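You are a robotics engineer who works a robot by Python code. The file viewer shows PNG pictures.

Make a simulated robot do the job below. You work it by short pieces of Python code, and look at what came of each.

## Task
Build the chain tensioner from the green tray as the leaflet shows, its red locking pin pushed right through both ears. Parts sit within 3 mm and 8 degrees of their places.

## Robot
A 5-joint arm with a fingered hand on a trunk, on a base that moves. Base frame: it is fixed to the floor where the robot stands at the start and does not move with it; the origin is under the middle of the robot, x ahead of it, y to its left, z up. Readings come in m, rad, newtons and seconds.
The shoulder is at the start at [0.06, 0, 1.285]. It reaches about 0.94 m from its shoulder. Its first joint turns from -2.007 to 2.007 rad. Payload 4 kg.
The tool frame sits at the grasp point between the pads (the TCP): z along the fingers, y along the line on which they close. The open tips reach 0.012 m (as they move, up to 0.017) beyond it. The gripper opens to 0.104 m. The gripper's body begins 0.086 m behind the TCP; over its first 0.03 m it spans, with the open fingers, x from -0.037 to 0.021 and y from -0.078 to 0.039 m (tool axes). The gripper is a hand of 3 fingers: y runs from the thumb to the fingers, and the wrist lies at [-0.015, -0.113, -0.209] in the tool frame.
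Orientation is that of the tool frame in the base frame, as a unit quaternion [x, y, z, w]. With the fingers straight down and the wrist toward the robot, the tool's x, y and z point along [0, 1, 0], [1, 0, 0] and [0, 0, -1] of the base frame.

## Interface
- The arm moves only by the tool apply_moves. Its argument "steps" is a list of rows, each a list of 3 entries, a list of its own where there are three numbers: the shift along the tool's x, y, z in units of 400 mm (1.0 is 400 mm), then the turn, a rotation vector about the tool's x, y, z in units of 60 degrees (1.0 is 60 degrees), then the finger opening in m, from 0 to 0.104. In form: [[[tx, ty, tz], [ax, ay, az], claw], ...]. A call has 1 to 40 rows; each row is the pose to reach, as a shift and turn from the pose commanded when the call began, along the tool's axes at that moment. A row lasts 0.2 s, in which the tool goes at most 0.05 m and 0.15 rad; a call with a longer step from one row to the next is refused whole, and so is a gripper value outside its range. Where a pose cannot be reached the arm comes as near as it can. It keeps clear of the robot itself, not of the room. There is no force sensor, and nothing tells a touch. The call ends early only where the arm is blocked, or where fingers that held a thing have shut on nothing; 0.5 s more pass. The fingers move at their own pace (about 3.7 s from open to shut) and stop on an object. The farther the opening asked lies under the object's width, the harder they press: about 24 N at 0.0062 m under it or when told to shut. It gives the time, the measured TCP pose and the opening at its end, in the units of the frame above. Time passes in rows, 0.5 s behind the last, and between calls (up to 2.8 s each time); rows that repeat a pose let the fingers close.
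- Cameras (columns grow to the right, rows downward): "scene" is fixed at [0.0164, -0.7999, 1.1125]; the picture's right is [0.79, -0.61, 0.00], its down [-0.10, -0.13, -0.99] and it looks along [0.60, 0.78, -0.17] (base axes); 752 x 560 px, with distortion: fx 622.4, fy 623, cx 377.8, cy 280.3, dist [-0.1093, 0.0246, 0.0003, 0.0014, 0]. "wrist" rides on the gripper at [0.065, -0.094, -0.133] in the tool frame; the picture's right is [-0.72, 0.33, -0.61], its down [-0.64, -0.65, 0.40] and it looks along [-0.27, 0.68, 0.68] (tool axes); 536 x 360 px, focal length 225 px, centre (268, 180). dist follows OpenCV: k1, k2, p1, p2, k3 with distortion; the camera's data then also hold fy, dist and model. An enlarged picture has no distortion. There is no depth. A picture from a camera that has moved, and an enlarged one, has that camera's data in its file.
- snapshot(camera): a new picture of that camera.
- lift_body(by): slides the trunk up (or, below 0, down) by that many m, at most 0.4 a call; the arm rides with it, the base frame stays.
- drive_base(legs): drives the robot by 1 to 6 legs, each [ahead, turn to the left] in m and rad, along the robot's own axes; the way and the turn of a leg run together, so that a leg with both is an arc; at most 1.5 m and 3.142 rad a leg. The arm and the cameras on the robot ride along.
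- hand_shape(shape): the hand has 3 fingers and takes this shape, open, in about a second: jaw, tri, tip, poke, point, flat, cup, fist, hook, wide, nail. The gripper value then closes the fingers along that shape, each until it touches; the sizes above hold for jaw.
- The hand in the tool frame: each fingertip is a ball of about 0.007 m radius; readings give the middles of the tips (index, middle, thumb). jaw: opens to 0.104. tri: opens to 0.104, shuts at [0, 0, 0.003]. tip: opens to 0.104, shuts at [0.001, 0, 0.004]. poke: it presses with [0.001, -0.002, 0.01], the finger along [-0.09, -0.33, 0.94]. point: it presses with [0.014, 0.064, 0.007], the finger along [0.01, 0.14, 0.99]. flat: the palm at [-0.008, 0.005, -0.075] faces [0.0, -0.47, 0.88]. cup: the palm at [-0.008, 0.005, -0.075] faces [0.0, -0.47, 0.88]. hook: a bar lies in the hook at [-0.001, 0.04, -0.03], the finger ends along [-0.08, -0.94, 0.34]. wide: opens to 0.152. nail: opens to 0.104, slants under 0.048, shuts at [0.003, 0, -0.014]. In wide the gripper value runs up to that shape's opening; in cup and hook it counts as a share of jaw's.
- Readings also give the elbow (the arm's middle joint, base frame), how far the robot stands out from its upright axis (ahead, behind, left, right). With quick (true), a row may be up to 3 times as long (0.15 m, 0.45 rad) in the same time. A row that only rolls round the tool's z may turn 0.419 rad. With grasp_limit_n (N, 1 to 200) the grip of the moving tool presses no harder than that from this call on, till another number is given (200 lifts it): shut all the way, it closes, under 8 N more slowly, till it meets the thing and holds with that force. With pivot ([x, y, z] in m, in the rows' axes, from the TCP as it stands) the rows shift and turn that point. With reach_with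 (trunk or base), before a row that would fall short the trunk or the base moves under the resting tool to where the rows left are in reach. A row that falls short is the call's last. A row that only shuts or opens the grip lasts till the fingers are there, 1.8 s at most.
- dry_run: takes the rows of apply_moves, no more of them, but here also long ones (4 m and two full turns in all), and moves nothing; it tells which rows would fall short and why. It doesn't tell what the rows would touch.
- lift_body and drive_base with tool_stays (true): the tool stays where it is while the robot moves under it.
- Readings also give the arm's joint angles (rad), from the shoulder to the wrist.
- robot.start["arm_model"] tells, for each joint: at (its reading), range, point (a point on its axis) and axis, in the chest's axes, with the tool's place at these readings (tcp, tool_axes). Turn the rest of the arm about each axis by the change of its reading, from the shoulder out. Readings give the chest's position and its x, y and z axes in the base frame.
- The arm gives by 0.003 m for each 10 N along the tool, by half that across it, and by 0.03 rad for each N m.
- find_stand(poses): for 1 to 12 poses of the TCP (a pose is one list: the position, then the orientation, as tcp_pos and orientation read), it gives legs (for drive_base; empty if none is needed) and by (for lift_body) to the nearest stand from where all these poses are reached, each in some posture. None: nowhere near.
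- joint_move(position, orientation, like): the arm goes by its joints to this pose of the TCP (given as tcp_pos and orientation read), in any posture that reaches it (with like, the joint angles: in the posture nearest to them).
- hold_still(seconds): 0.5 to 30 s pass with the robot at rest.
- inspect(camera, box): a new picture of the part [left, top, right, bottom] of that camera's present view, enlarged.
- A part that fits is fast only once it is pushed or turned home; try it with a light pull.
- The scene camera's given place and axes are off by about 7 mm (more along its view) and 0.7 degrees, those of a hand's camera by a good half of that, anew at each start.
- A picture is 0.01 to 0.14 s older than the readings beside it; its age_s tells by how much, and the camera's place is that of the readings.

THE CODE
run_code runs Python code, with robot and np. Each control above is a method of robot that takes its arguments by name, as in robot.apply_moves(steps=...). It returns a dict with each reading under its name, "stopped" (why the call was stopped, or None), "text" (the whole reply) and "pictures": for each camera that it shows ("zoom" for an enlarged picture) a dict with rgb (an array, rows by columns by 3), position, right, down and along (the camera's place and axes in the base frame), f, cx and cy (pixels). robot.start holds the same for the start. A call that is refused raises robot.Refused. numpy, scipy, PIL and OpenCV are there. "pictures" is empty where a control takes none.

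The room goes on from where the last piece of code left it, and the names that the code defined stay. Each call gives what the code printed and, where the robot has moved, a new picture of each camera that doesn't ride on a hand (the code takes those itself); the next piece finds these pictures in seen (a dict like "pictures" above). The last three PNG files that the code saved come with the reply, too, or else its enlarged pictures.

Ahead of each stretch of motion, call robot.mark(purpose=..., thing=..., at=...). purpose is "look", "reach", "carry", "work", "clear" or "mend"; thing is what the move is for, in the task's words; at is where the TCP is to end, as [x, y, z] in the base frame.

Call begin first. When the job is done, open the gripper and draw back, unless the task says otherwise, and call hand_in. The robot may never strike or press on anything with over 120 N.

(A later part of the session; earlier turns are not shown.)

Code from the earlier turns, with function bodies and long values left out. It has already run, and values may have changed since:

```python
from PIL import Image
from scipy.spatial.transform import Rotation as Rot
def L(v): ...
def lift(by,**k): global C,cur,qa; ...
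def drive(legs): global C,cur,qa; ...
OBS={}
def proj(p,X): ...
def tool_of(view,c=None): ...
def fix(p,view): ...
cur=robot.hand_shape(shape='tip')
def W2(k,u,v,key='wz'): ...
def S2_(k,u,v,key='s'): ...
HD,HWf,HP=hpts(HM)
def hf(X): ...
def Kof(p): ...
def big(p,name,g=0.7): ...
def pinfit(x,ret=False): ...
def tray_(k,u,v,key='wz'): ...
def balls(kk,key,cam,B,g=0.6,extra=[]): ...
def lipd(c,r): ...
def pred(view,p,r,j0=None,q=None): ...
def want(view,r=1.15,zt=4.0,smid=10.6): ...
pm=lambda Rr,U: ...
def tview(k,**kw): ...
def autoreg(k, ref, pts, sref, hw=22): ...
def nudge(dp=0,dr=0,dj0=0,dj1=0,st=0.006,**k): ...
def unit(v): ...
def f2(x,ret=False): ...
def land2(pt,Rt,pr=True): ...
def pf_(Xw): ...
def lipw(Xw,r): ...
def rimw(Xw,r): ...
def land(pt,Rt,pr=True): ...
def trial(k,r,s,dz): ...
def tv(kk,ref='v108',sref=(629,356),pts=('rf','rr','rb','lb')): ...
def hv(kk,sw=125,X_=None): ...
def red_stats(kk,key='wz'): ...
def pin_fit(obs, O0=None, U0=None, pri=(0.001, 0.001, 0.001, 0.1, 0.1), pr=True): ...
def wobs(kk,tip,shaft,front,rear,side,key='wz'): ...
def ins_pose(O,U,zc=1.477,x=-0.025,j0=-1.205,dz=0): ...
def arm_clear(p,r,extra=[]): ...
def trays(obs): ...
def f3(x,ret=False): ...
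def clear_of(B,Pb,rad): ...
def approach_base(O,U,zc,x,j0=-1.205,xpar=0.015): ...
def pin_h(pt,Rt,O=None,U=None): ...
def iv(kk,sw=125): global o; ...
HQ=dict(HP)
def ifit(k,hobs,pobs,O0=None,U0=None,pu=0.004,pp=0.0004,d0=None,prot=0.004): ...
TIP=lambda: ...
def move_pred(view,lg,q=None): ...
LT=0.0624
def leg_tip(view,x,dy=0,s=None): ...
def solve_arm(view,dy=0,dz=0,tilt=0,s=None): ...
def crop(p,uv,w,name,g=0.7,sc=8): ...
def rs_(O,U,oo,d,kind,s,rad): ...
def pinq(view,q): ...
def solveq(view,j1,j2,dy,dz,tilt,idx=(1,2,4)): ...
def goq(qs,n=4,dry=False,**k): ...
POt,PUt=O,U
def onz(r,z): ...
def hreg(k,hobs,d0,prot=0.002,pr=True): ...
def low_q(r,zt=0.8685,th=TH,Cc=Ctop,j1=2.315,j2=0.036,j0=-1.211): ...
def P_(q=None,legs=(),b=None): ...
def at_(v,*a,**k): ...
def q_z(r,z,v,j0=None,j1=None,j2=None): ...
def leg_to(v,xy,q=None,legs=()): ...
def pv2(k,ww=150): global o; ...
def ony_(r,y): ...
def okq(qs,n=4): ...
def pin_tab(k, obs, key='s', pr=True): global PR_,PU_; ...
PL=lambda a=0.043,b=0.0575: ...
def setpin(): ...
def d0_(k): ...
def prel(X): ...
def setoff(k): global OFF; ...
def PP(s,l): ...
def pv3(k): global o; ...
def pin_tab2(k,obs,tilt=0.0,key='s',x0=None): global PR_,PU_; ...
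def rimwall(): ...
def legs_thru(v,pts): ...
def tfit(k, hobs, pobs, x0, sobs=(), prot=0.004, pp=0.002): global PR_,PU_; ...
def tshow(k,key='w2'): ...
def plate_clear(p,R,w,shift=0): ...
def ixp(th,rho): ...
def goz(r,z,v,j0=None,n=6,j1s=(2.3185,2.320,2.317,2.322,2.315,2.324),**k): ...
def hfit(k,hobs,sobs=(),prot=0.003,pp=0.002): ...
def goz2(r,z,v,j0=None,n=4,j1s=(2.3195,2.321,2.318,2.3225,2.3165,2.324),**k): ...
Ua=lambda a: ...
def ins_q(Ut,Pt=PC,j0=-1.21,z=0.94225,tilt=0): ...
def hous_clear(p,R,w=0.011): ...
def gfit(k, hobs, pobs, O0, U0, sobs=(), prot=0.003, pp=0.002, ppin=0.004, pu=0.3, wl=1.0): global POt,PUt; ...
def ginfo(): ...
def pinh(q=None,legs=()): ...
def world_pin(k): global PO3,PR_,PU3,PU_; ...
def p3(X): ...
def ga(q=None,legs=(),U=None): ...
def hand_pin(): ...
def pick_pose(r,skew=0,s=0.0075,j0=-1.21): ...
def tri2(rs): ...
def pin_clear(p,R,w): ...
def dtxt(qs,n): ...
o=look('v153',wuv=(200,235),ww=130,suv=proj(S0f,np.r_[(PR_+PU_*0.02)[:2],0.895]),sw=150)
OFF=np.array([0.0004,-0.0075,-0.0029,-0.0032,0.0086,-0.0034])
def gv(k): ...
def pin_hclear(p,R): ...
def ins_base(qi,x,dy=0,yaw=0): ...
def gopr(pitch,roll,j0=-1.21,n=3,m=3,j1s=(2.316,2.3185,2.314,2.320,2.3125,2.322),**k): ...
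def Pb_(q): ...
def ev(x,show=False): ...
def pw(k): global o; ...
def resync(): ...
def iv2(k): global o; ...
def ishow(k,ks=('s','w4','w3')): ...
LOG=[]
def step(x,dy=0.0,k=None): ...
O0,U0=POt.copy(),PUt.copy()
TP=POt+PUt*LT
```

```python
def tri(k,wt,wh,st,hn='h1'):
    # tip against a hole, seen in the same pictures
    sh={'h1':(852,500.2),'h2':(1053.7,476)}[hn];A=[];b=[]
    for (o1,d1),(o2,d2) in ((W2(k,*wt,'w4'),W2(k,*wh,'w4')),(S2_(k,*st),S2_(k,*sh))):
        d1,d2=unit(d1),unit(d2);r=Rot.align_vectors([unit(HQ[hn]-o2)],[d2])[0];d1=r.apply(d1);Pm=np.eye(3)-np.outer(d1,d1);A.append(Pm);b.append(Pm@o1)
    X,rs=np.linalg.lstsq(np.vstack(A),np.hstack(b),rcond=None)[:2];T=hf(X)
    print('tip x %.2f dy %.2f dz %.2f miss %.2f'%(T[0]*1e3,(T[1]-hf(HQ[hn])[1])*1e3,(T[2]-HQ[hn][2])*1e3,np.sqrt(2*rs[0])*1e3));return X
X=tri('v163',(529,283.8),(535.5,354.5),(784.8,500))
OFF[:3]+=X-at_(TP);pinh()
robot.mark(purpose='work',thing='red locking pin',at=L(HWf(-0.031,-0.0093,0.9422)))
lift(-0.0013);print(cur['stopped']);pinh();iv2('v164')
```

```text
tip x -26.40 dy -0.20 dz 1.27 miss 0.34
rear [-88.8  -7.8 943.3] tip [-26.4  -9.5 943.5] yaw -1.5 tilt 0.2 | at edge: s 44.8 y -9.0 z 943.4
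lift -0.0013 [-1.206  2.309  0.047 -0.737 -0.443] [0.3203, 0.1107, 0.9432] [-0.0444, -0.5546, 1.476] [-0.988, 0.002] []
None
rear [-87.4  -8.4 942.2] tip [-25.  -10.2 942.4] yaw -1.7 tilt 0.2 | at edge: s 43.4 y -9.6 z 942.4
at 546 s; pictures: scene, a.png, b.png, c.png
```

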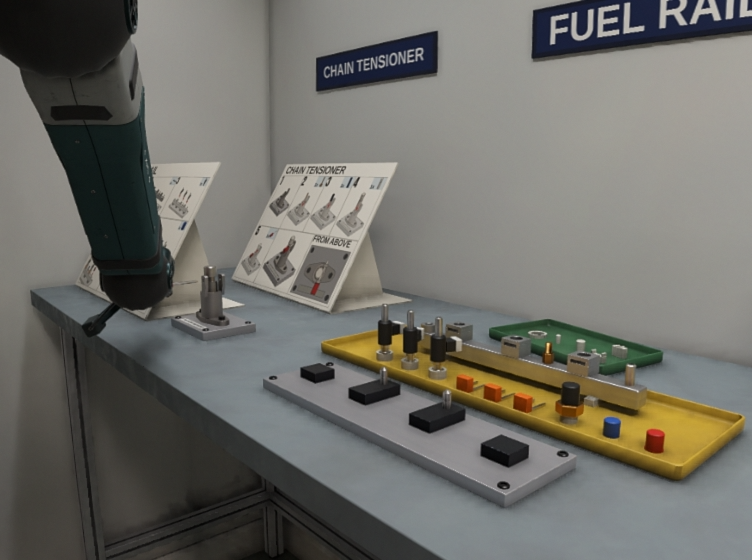

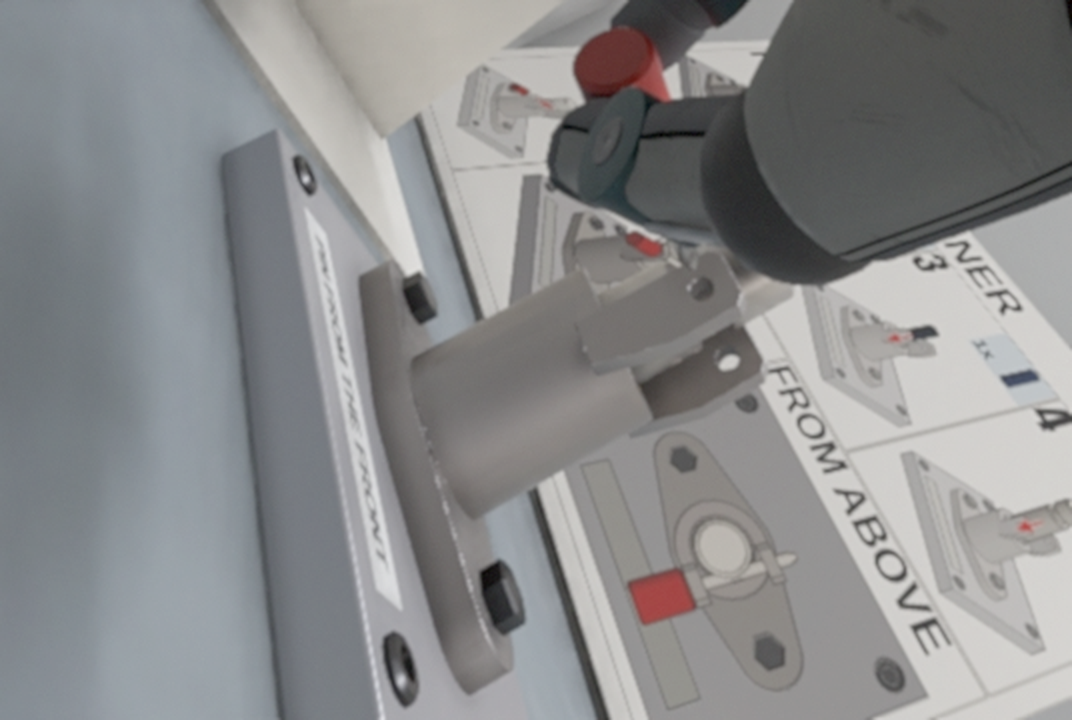

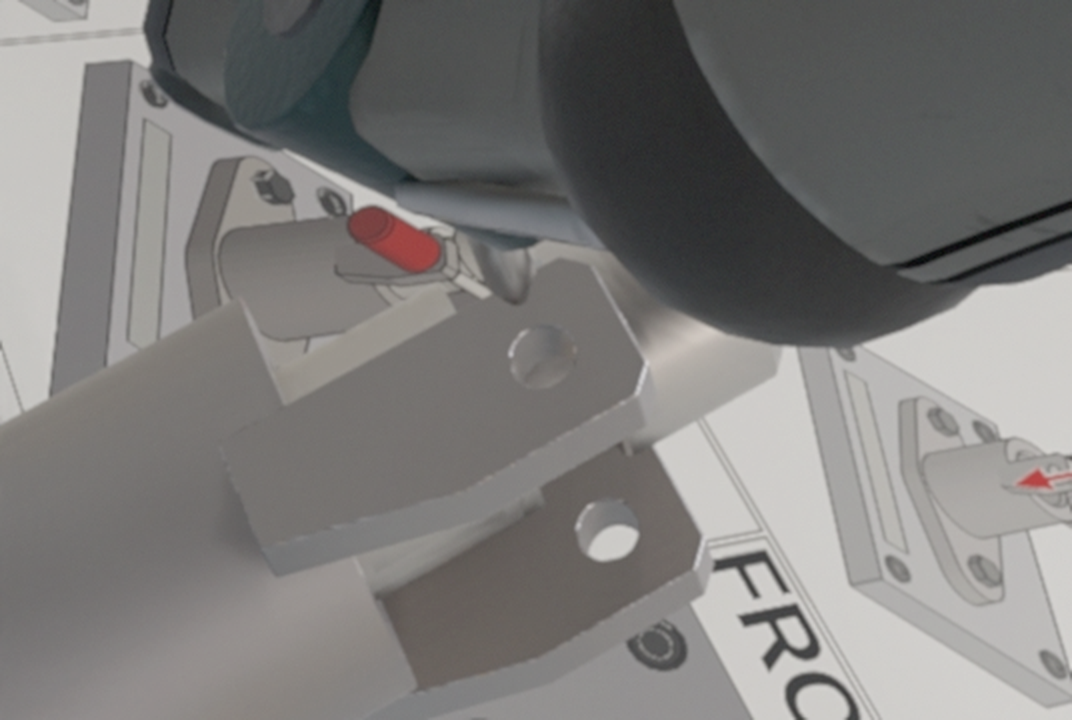

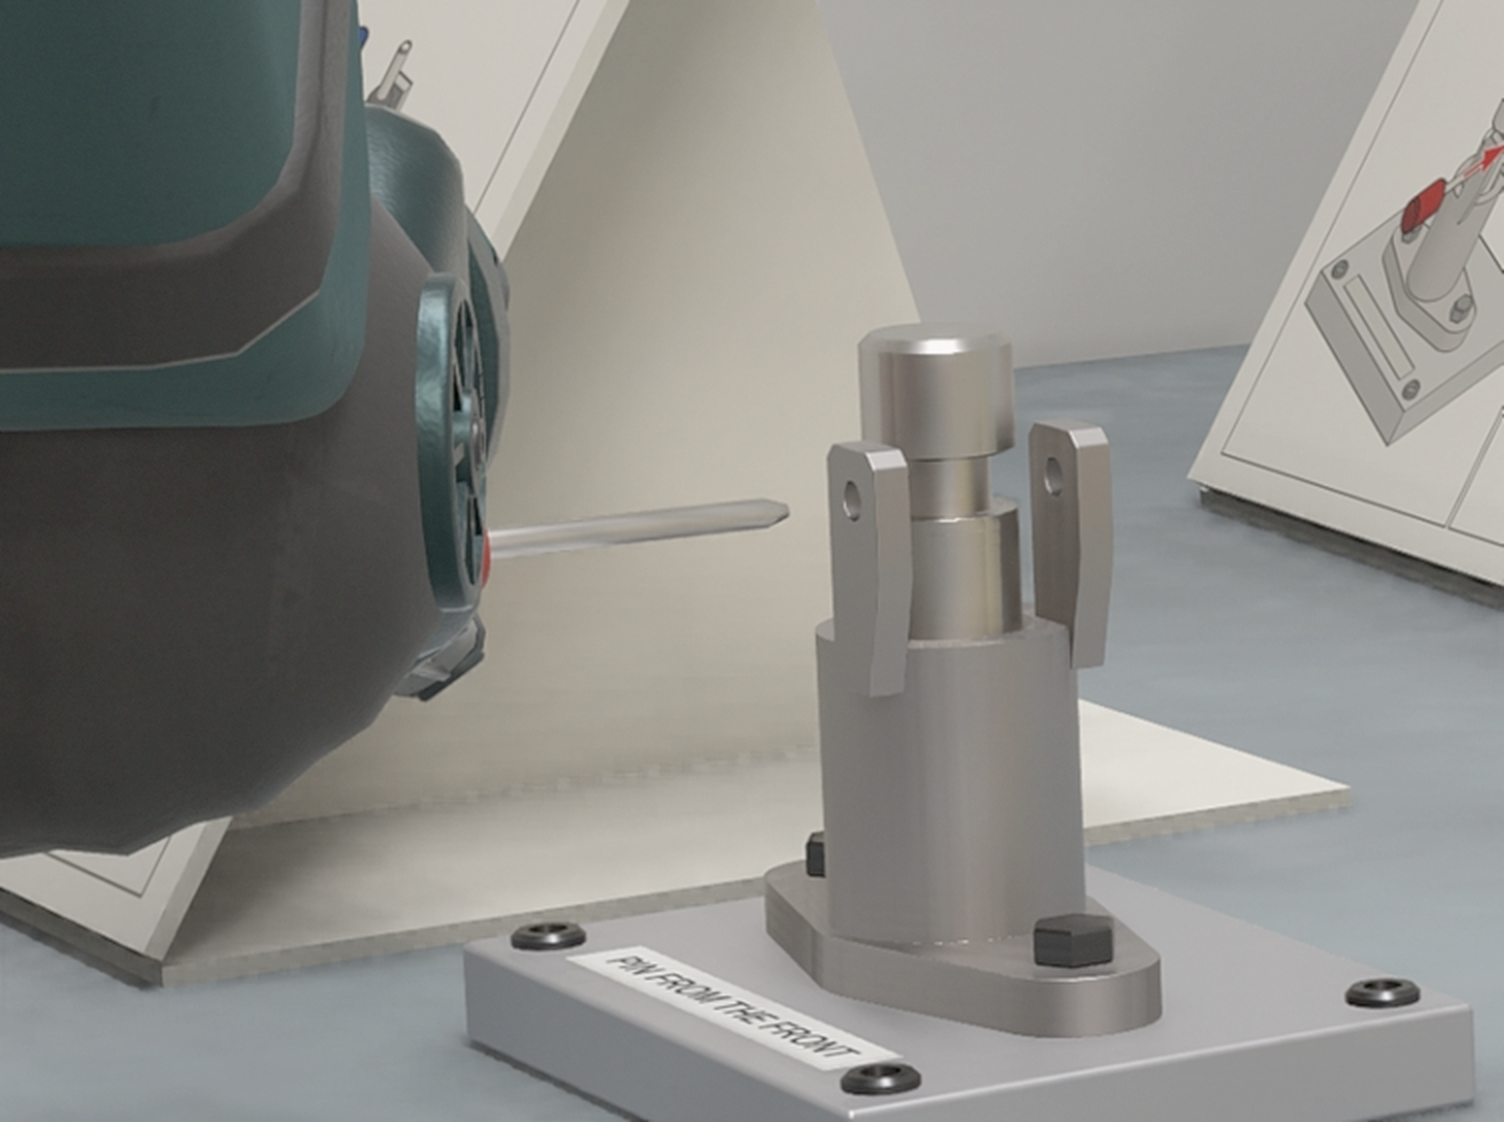

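```python
X=tri('v164',(517,295.8),(543,356.5),(787,510.5))
OFF[:3]+=X-at_(TP)
step(-0.0185,0.0002,'v165')
def zz(k,wuv=None,suv=(830,500)):
    pf=fix(OBS[k]['w4'],k);pt,Rt=tool_of(k);wt=(proj(pf,pt+Rt@TP)+.5)*2-.5;print('tip expected in w4',wt.round(1))
    crop(OBS[k]['w4'],wt if wuv is None else wuv,130,'a.png',0.6);crop(OBS[k]['s'],suv,130,'c.png',0.7,sc=8)
zz('v165')
```

```text
tip x -25.97 dy 0.17 dz -0.28 miss 0.22
leg [0.0092 0.0026]
drive [-0.0344, -0.5564, -0.056] [-1.206  2.314  0.038 -0.733 -0.443] [0.3271, 0.1115, 0.9457] [] dt 1.3
rear [-80.9  -7.4 941.7] tip [-18.5  -9.  942. ] yaw -1.5 tilt 0.2 | at edge: s 36.9 y -8.4 z 941.9
tip expected in w4 [528.6 310. ]
a.png 2x coords =  398 +u/4 218 +v/4
c.png 2x coords =  700 +u/4 408 +v/4
at 548 s; pictures: scene, b.png, a.png, c.png
```

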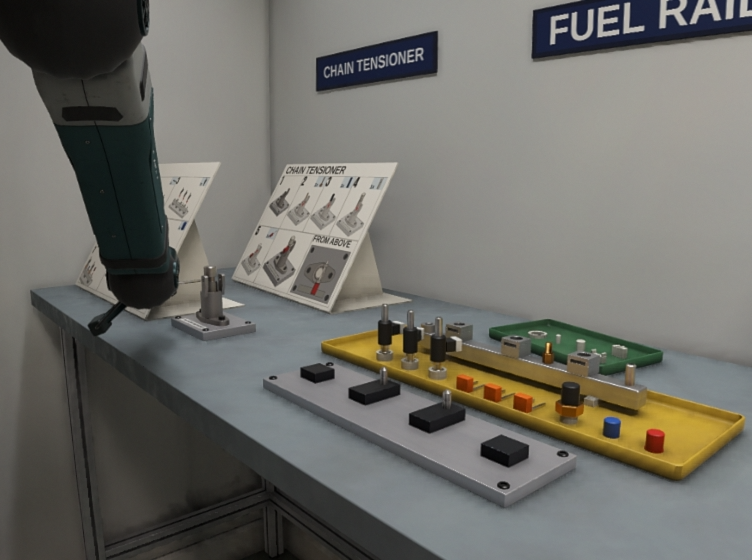

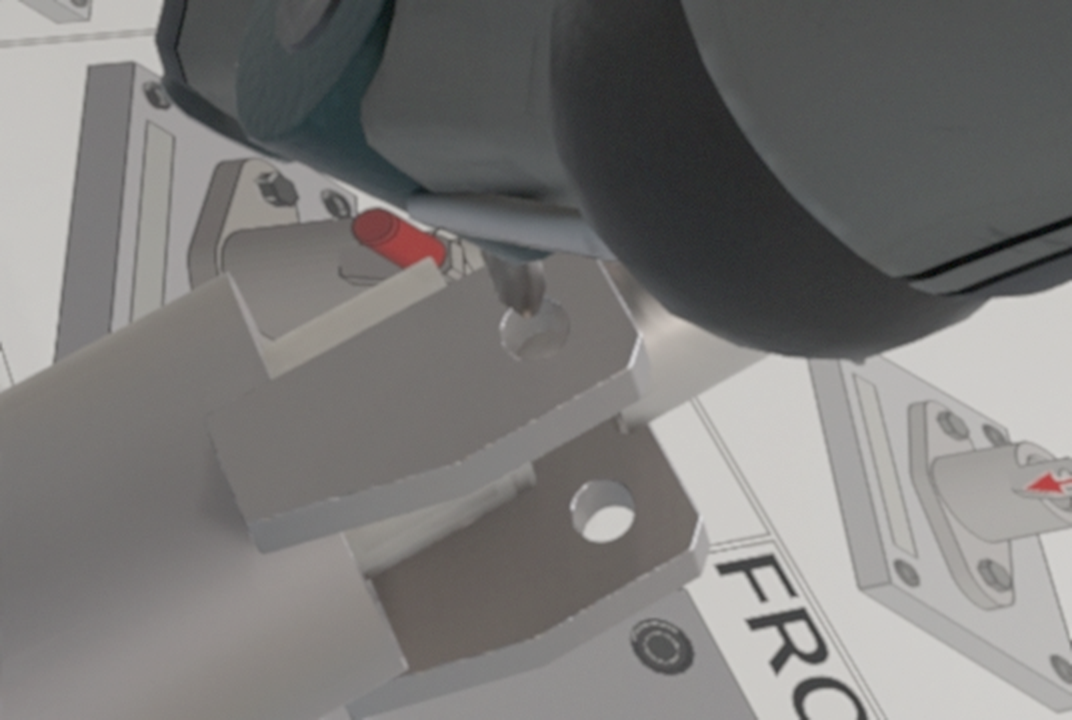

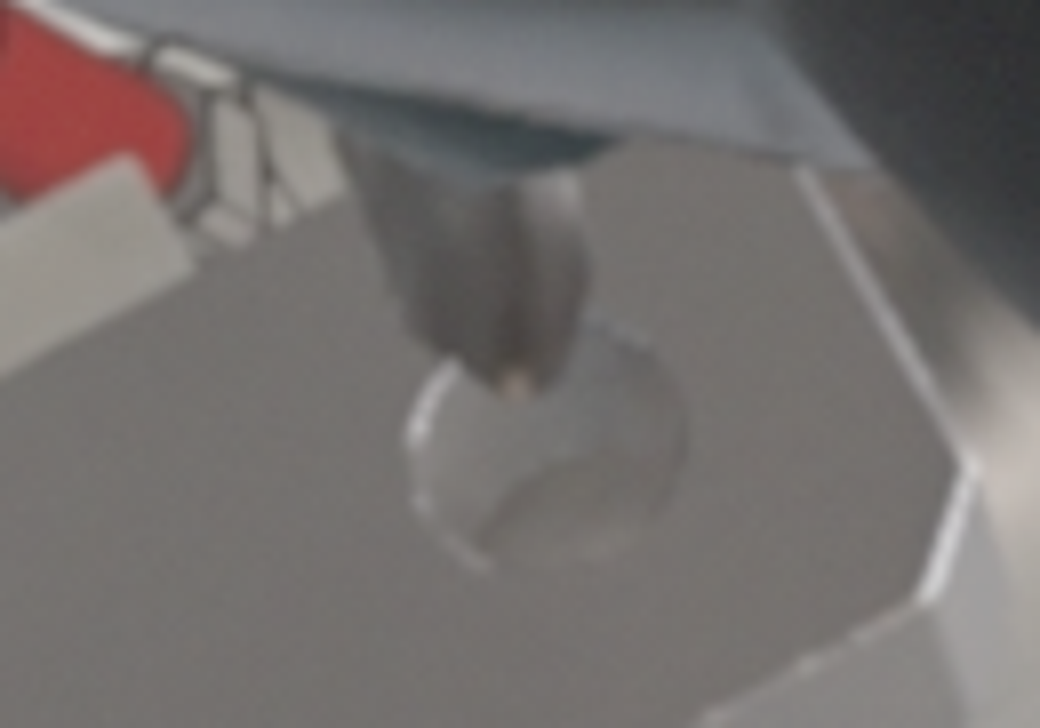

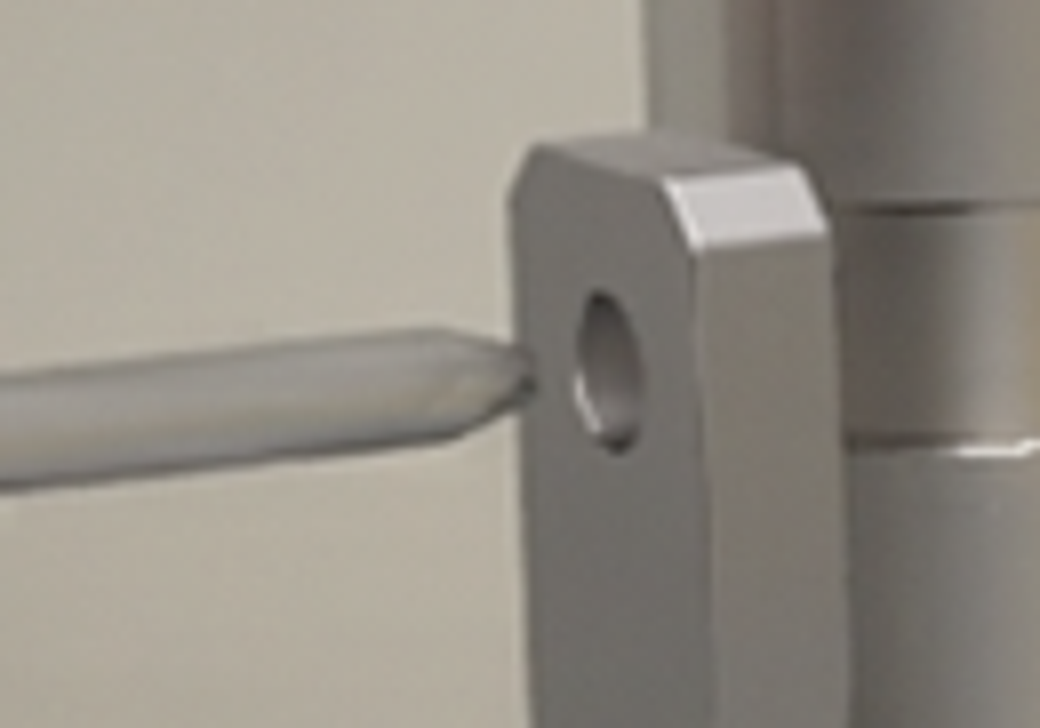

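```python
X=tri('v165',(528,308.8),(534.4,328.3),(831.5,500.8))
OFF[:3]+=X-at_(TP);T=hf(X)
if abs(T[1]+0.00925)<0.0008 and abs(T[2]-0.94225)<0.0005:
    step(-0.0125,0.0001,'v166');zz('v166',suv=(850,500));big(o['w3'],'b.png',0.6)
```

```text
tip x -19.71 dy 0.04 dz 0.15 miss 0.16
leg [0.0089 0.0025]
drive [-0.0267, -0.5597, -0.056] [-1.206  2.314  0.04  -0.733 -0.443] [0.3322, 0.112, 0.944] [] dt 0.9
rear [-74.9  -7.7 942.2] tip [-12.5  -9.1 942.4] yaw -1.4 tilt 0.2 | at edge: s 30.9 y -8.4 z 942.3
tip expected in w4 [540.4 321.8]
a.png 2x coords =  410 +u/4 230 +v/4
c.png 2x coords =  720 +u/4 408 +v/4
at 549 s; pictures: scene, a.png, c.png, b.png
```

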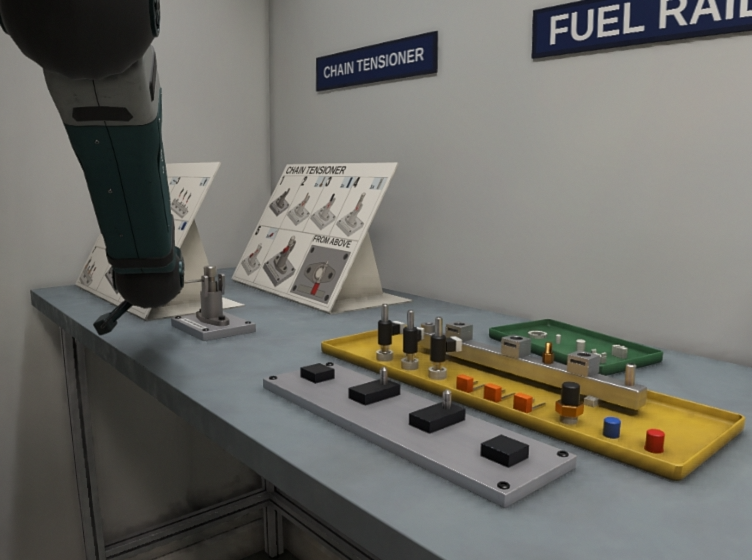

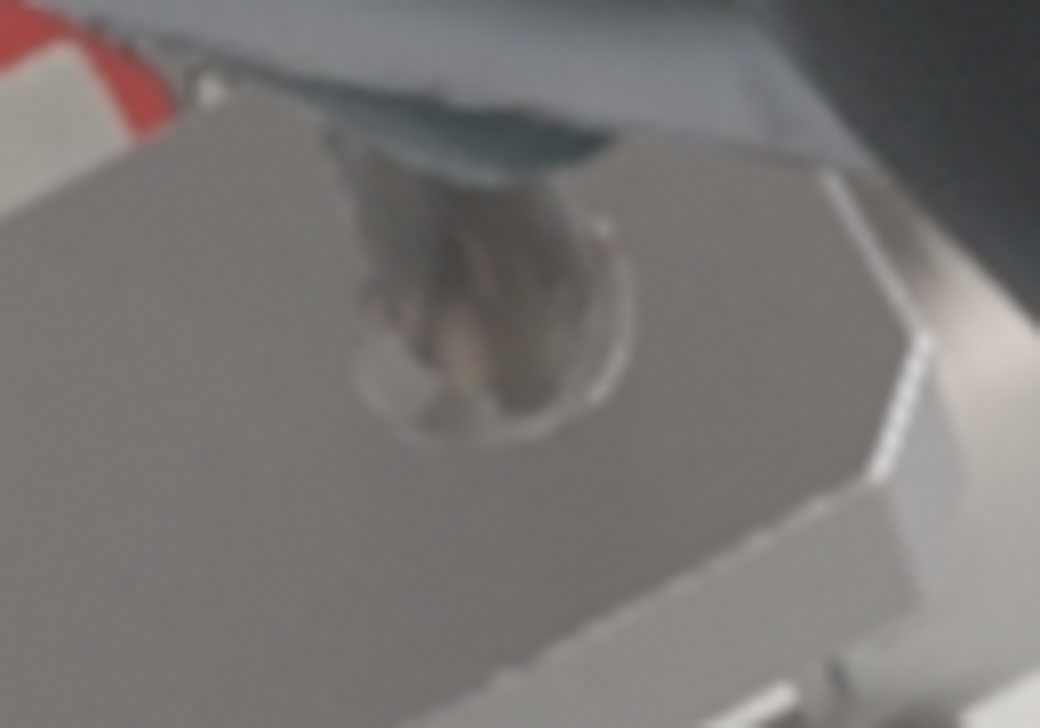

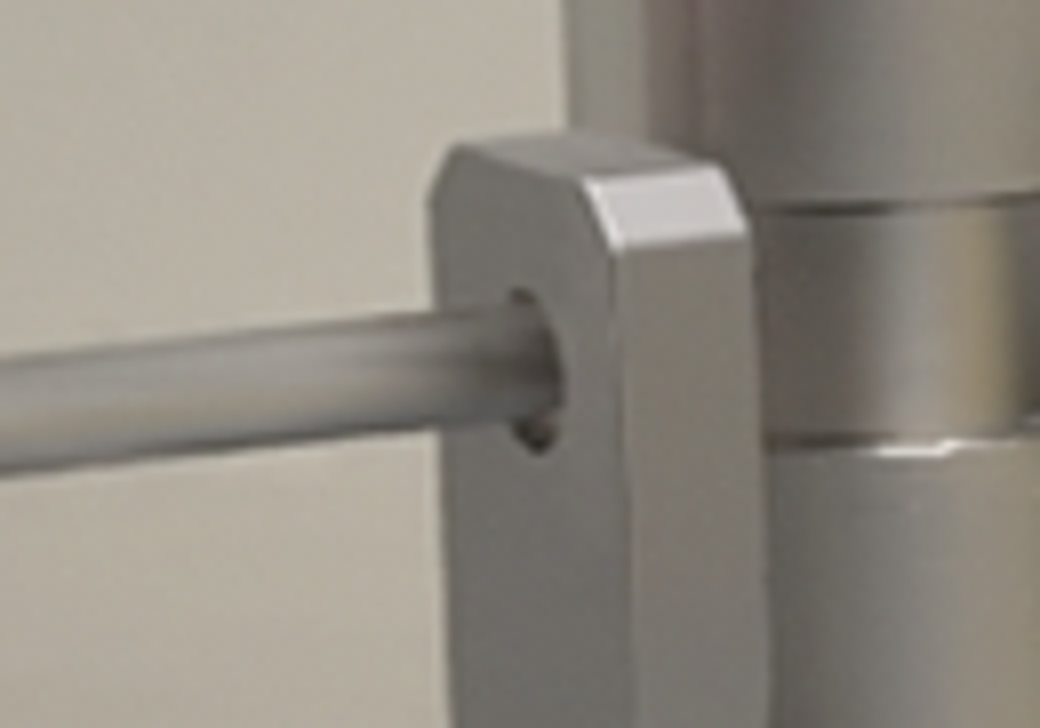

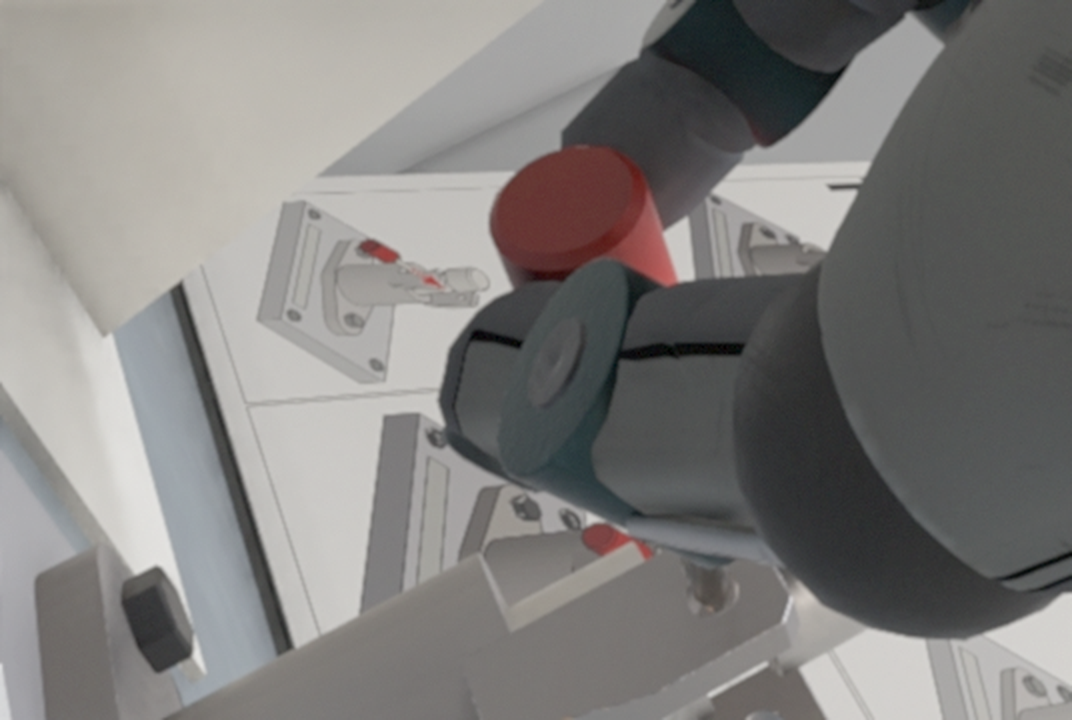

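```python
import cv2
def match(pa,pb,uv,w=14,r=45,h=None,g=None):
    # uv in 2x coords of pa -> 2x coords in pb
    h=w if h is None else h;A=pa['rgb'].astype(np.float32);B=pb['rgb'].astype(np.float32);u,v=int(round(uv[0]/2)),int(round(uv[1]/2))
    gu,gv=(u,v) if g is None else (int(round(g[0]/2)),int(round(g[1]/2)))
    T=A[v-h:v+h+1,u-w:u+w+1];l,t=max(gu-w-r,0),max(gv-h-r,0);m=cv2.matchTemplate(B[t:gv+h+r+1,l:gu+w+r+1],T,cv2.TM_CCOEFF_NORMED)
    j,i=np.unravel_index(m.argmax(),m.shape);sp=lambda a,b,c:0.5*(a-c)/(a-2*b+c)
    du=sp(*m[j,i-1:i+2]) if 0<i<m.shape[1]-1 else 0;dv=sp(*m[j-1:j+2,i]) if 0<j<m.shape[0]-1 else 0
    return np.array([uv[0]+2*(l+i+du+w-u),uv[1]+2*(t+j+dv+h-v)]),round(float(m.max()),3)
im=Image.new('RGB',(1500,900))
for i,k in enumerate(('v164','v165','v166')):
    a=OBS[k]['s']['rgb'][210:390,200+i*20:300+i*20];im.paste(Image.fromarray((255*(a/255.)**0.6).astype(np.uint8)).resize((500,900),Image.BICUBIC),(500*i,0))
im.save('a.png');big(o['s'],'c.png',0.6);big(o['w2'],'b.png',0.6)
```

```text
at 549 s; pictures: a.png, c.png, b.png
```

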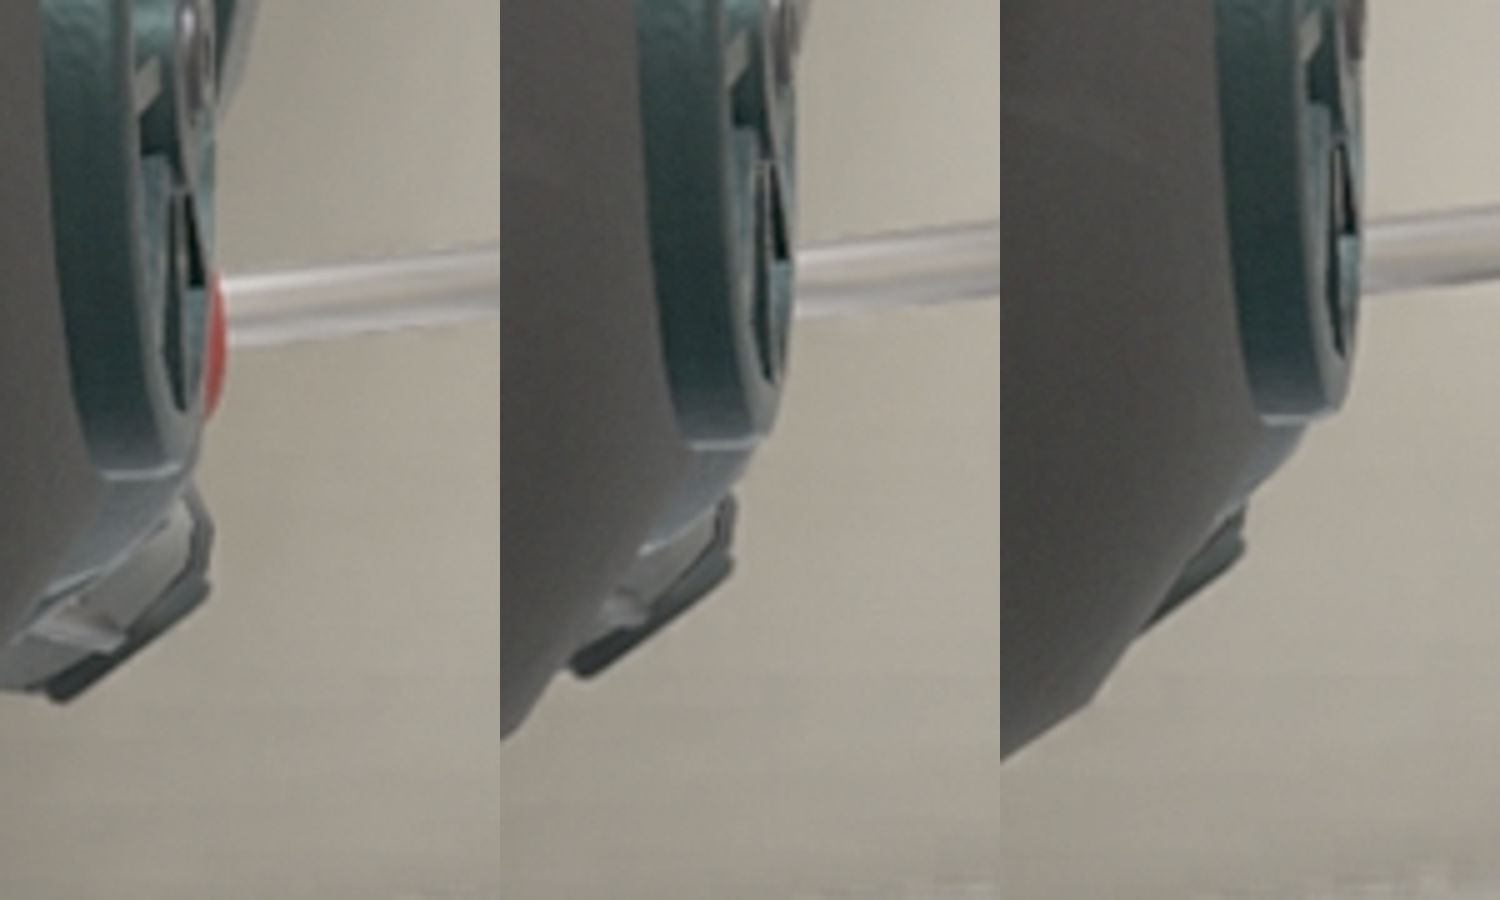

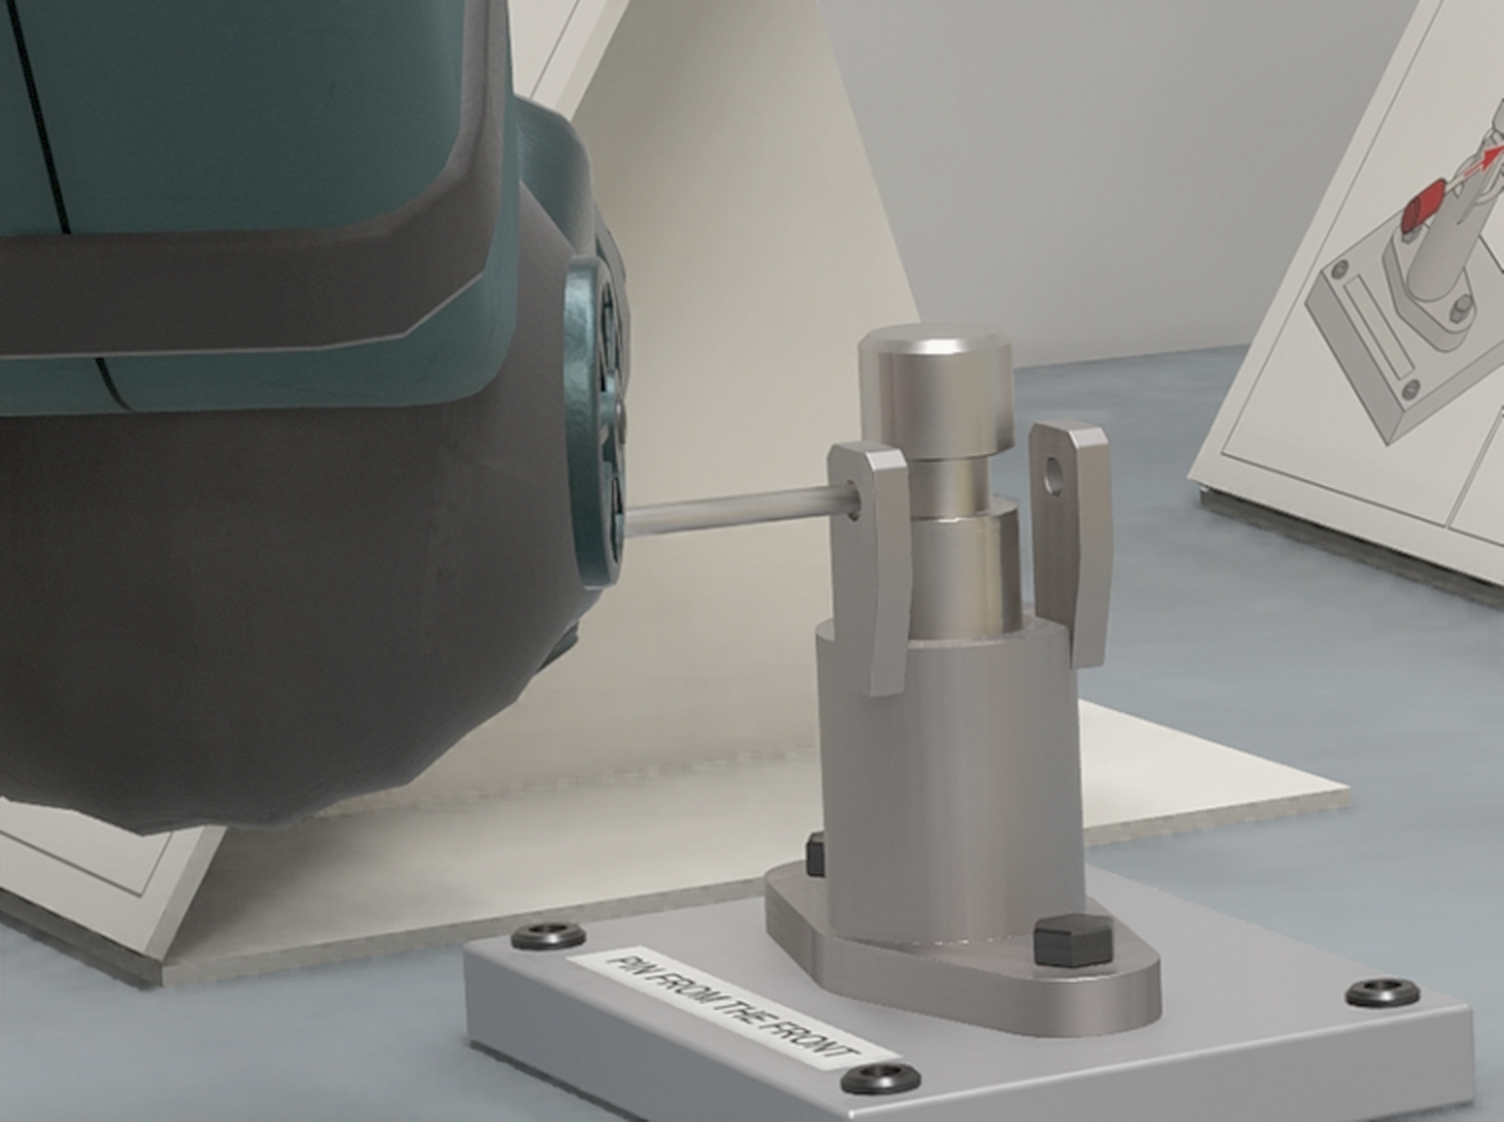

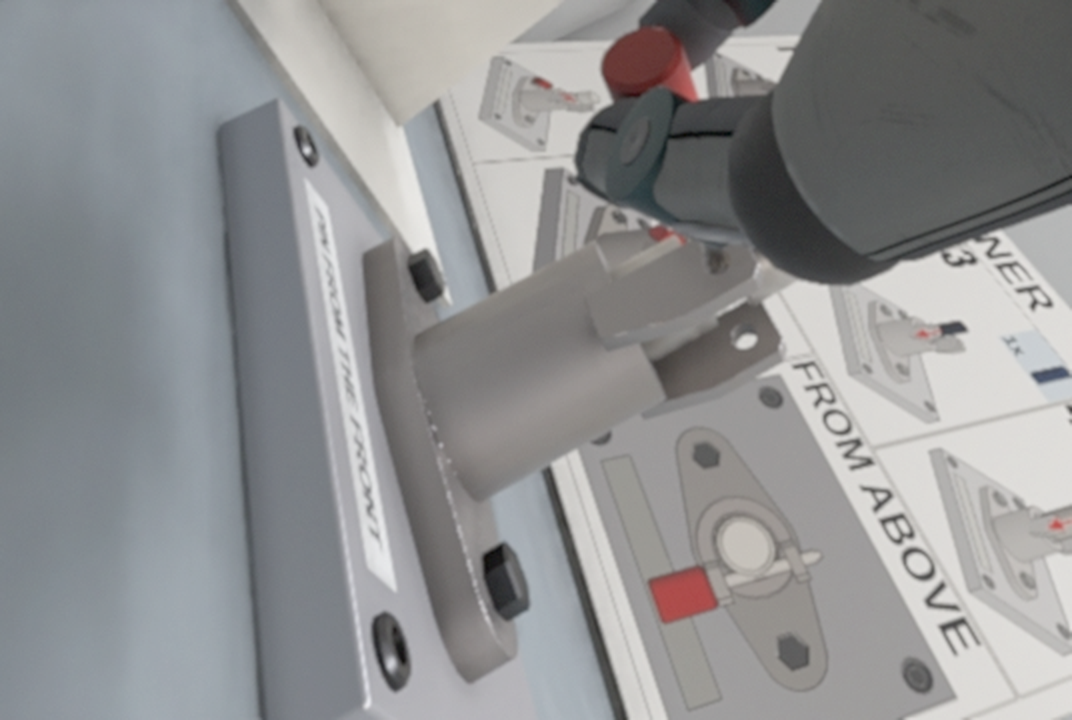

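```python
print(match(OBS['v165']['w4'],OBS['v166']['w4'],(636,355),w=16),match(OBS['v165']['w4'],OBS['v166']['w4'],(603,511),w=20),match(OBS['v165']['w4'],OBS['v166']['w4'],(440,200),w=20))
X=tri('v166',(539.8,320.7),(533.3,307.5),(870.7,494.5))
```

```text
(array([634.7261, 339.6911]), 0.964) (array([603.7174, 499.6905]), 0.99) (array([445.1992, 206.5403]), 0.796)
tip x -13.89 dy 0.66 dz 0.26 miss 0.16
at 549 s; pictures: none, as the robot has not moved
```

```python
OFF[:3]+=X-at_(TP)
step(-0.0055,-0.0001,'v167');zz('v167',suv=(900,495));big(o['w3'],'b.png',0.6)
print(match(OBS['v165']['w3'],o['w3'],(563,205),w=30,r=20))
```

```text
leg [0.0089 0.0007]
drive [-0.016, -0.5587, -0.049] [-1.206  2.314  0.04  -0.733 -0.443] [0.3405, 0.1122, 0.9455] [] dt 0.9
rear [-67.9  -7.9 942.3] tip [ -5.5  -9.3 942.5] yaw -1.3 tilt 0.2 | at edge: s 23.9 y -8.5 z 942.4
tip expected in w4 [540.4 357.6]
a.png 2x coords =  410 +u/4 266 +v/4
c.png 2x coords =  770 +u/4 404 +v/4
(array([566.3695, 204.6009]), 0.943)
at 550 s; pictures: scene, a.png, c.png, b.png
```

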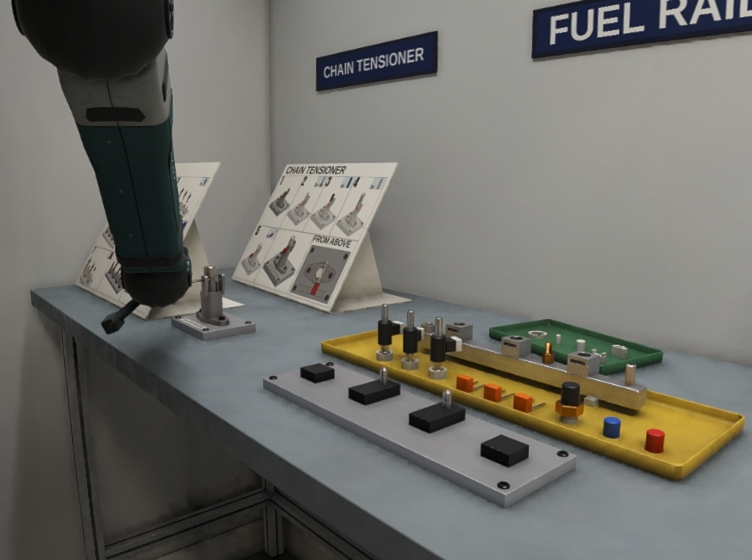

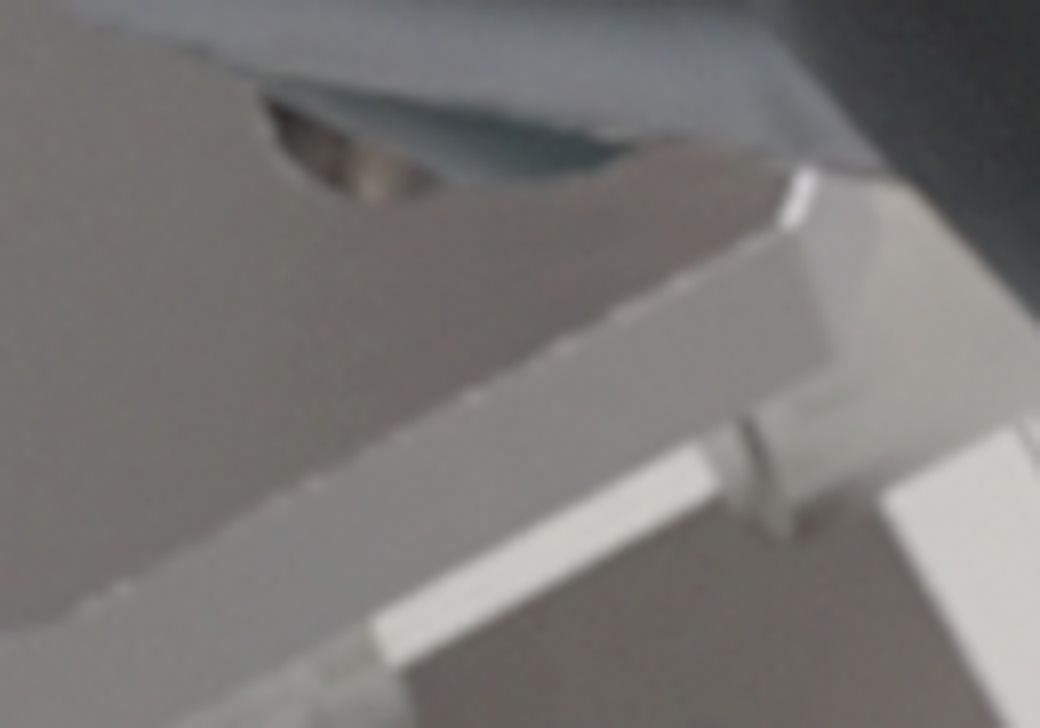

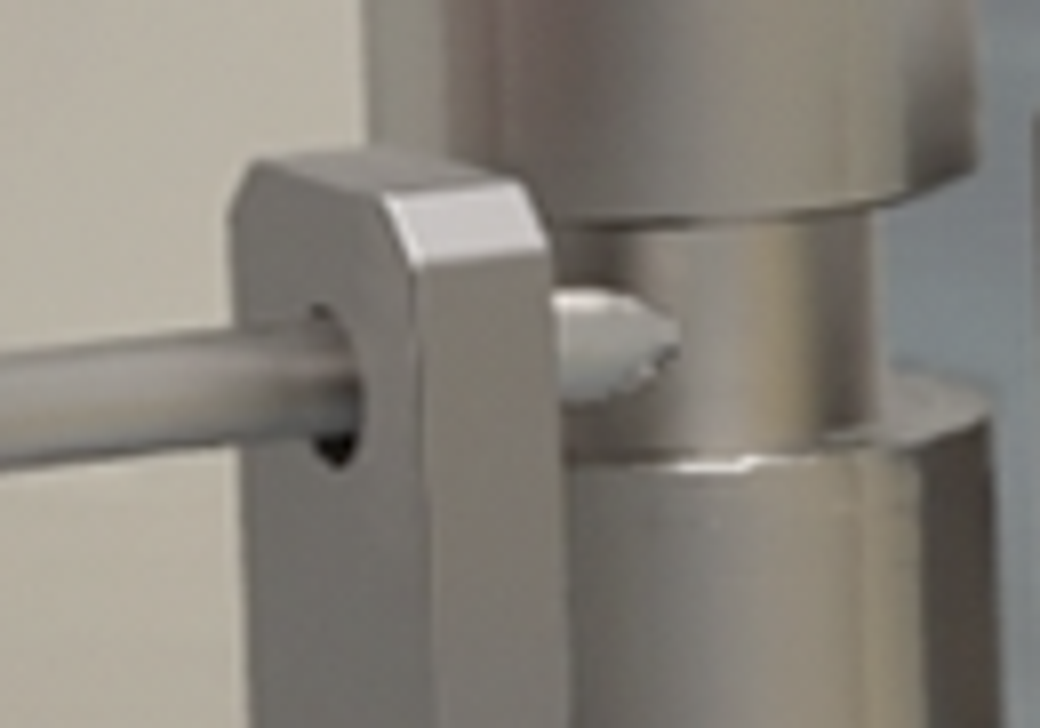

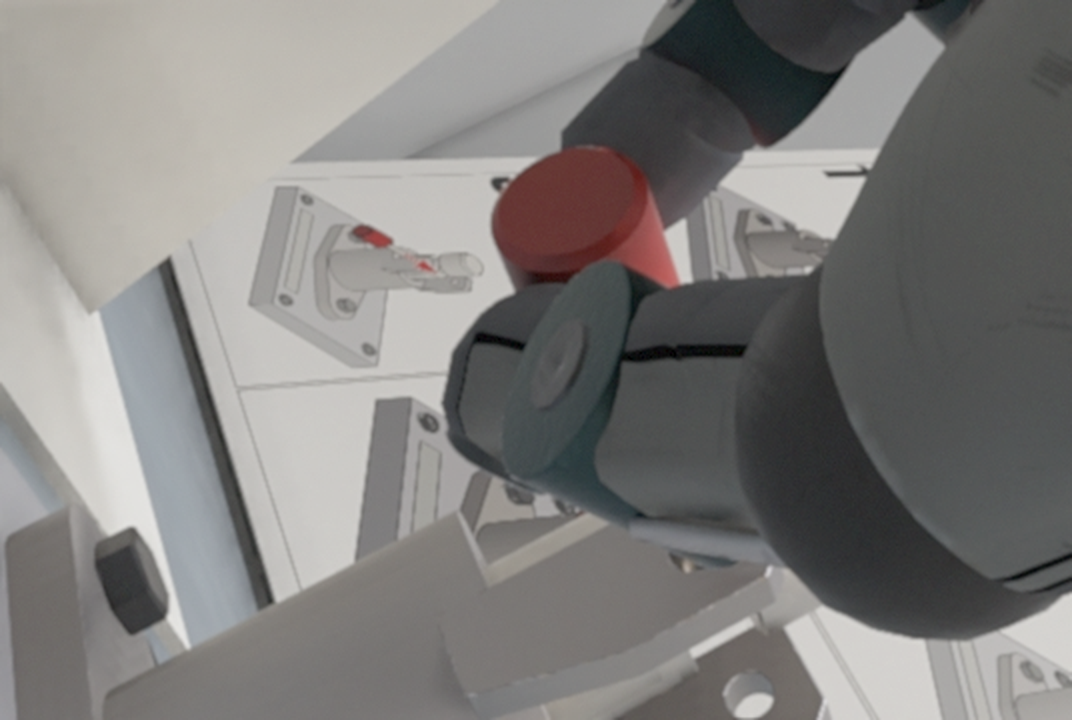

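```python
h2w,sc=match(OBS['v166']['w4'],o['w4'],(603.7,499.7),w=20);print(h2w,sc)
X=tri('v167',(540,356.4),h2w,(937.5,488.5),'h2')
# the same reckoning for the two earlier views, as a check of the rear hole as a reference
tri('v165',(528,308.8),(603,511),(831.5,500.8),'h2');tri('v166',(539.8,320.7),(603.7,499.7),(870.7,494.5),'h2')
for a,b,uv,g in (('v164','v165',(450,590),(508,580)),('v165','v166',(540,575),(596,565)),('v166','v167',(598,565),(690,555))):print(match(OBS[a]['s'],OBS[b]['s'],uv,w=14,g=g)[0]-uv)
big(o['s'],'c.png',0.6);big(o['w4'],'b.png',0.6)
```

```text
[583.593  483.5368] 0.992
tip x -3.99 dy 1.70 dz 0.17 miss 0.70
tip x -19.50 dy 0.45 dz 0.13 miss 0.11
tip x -13.65 dy 1.14 dz 0.26 miss 0.17
[ 75.5356 -11.4326]
[ 68.3715 -10.6191]
[92.4288 -8.6882]
at 550 s; pictures: c.png, b.png
```

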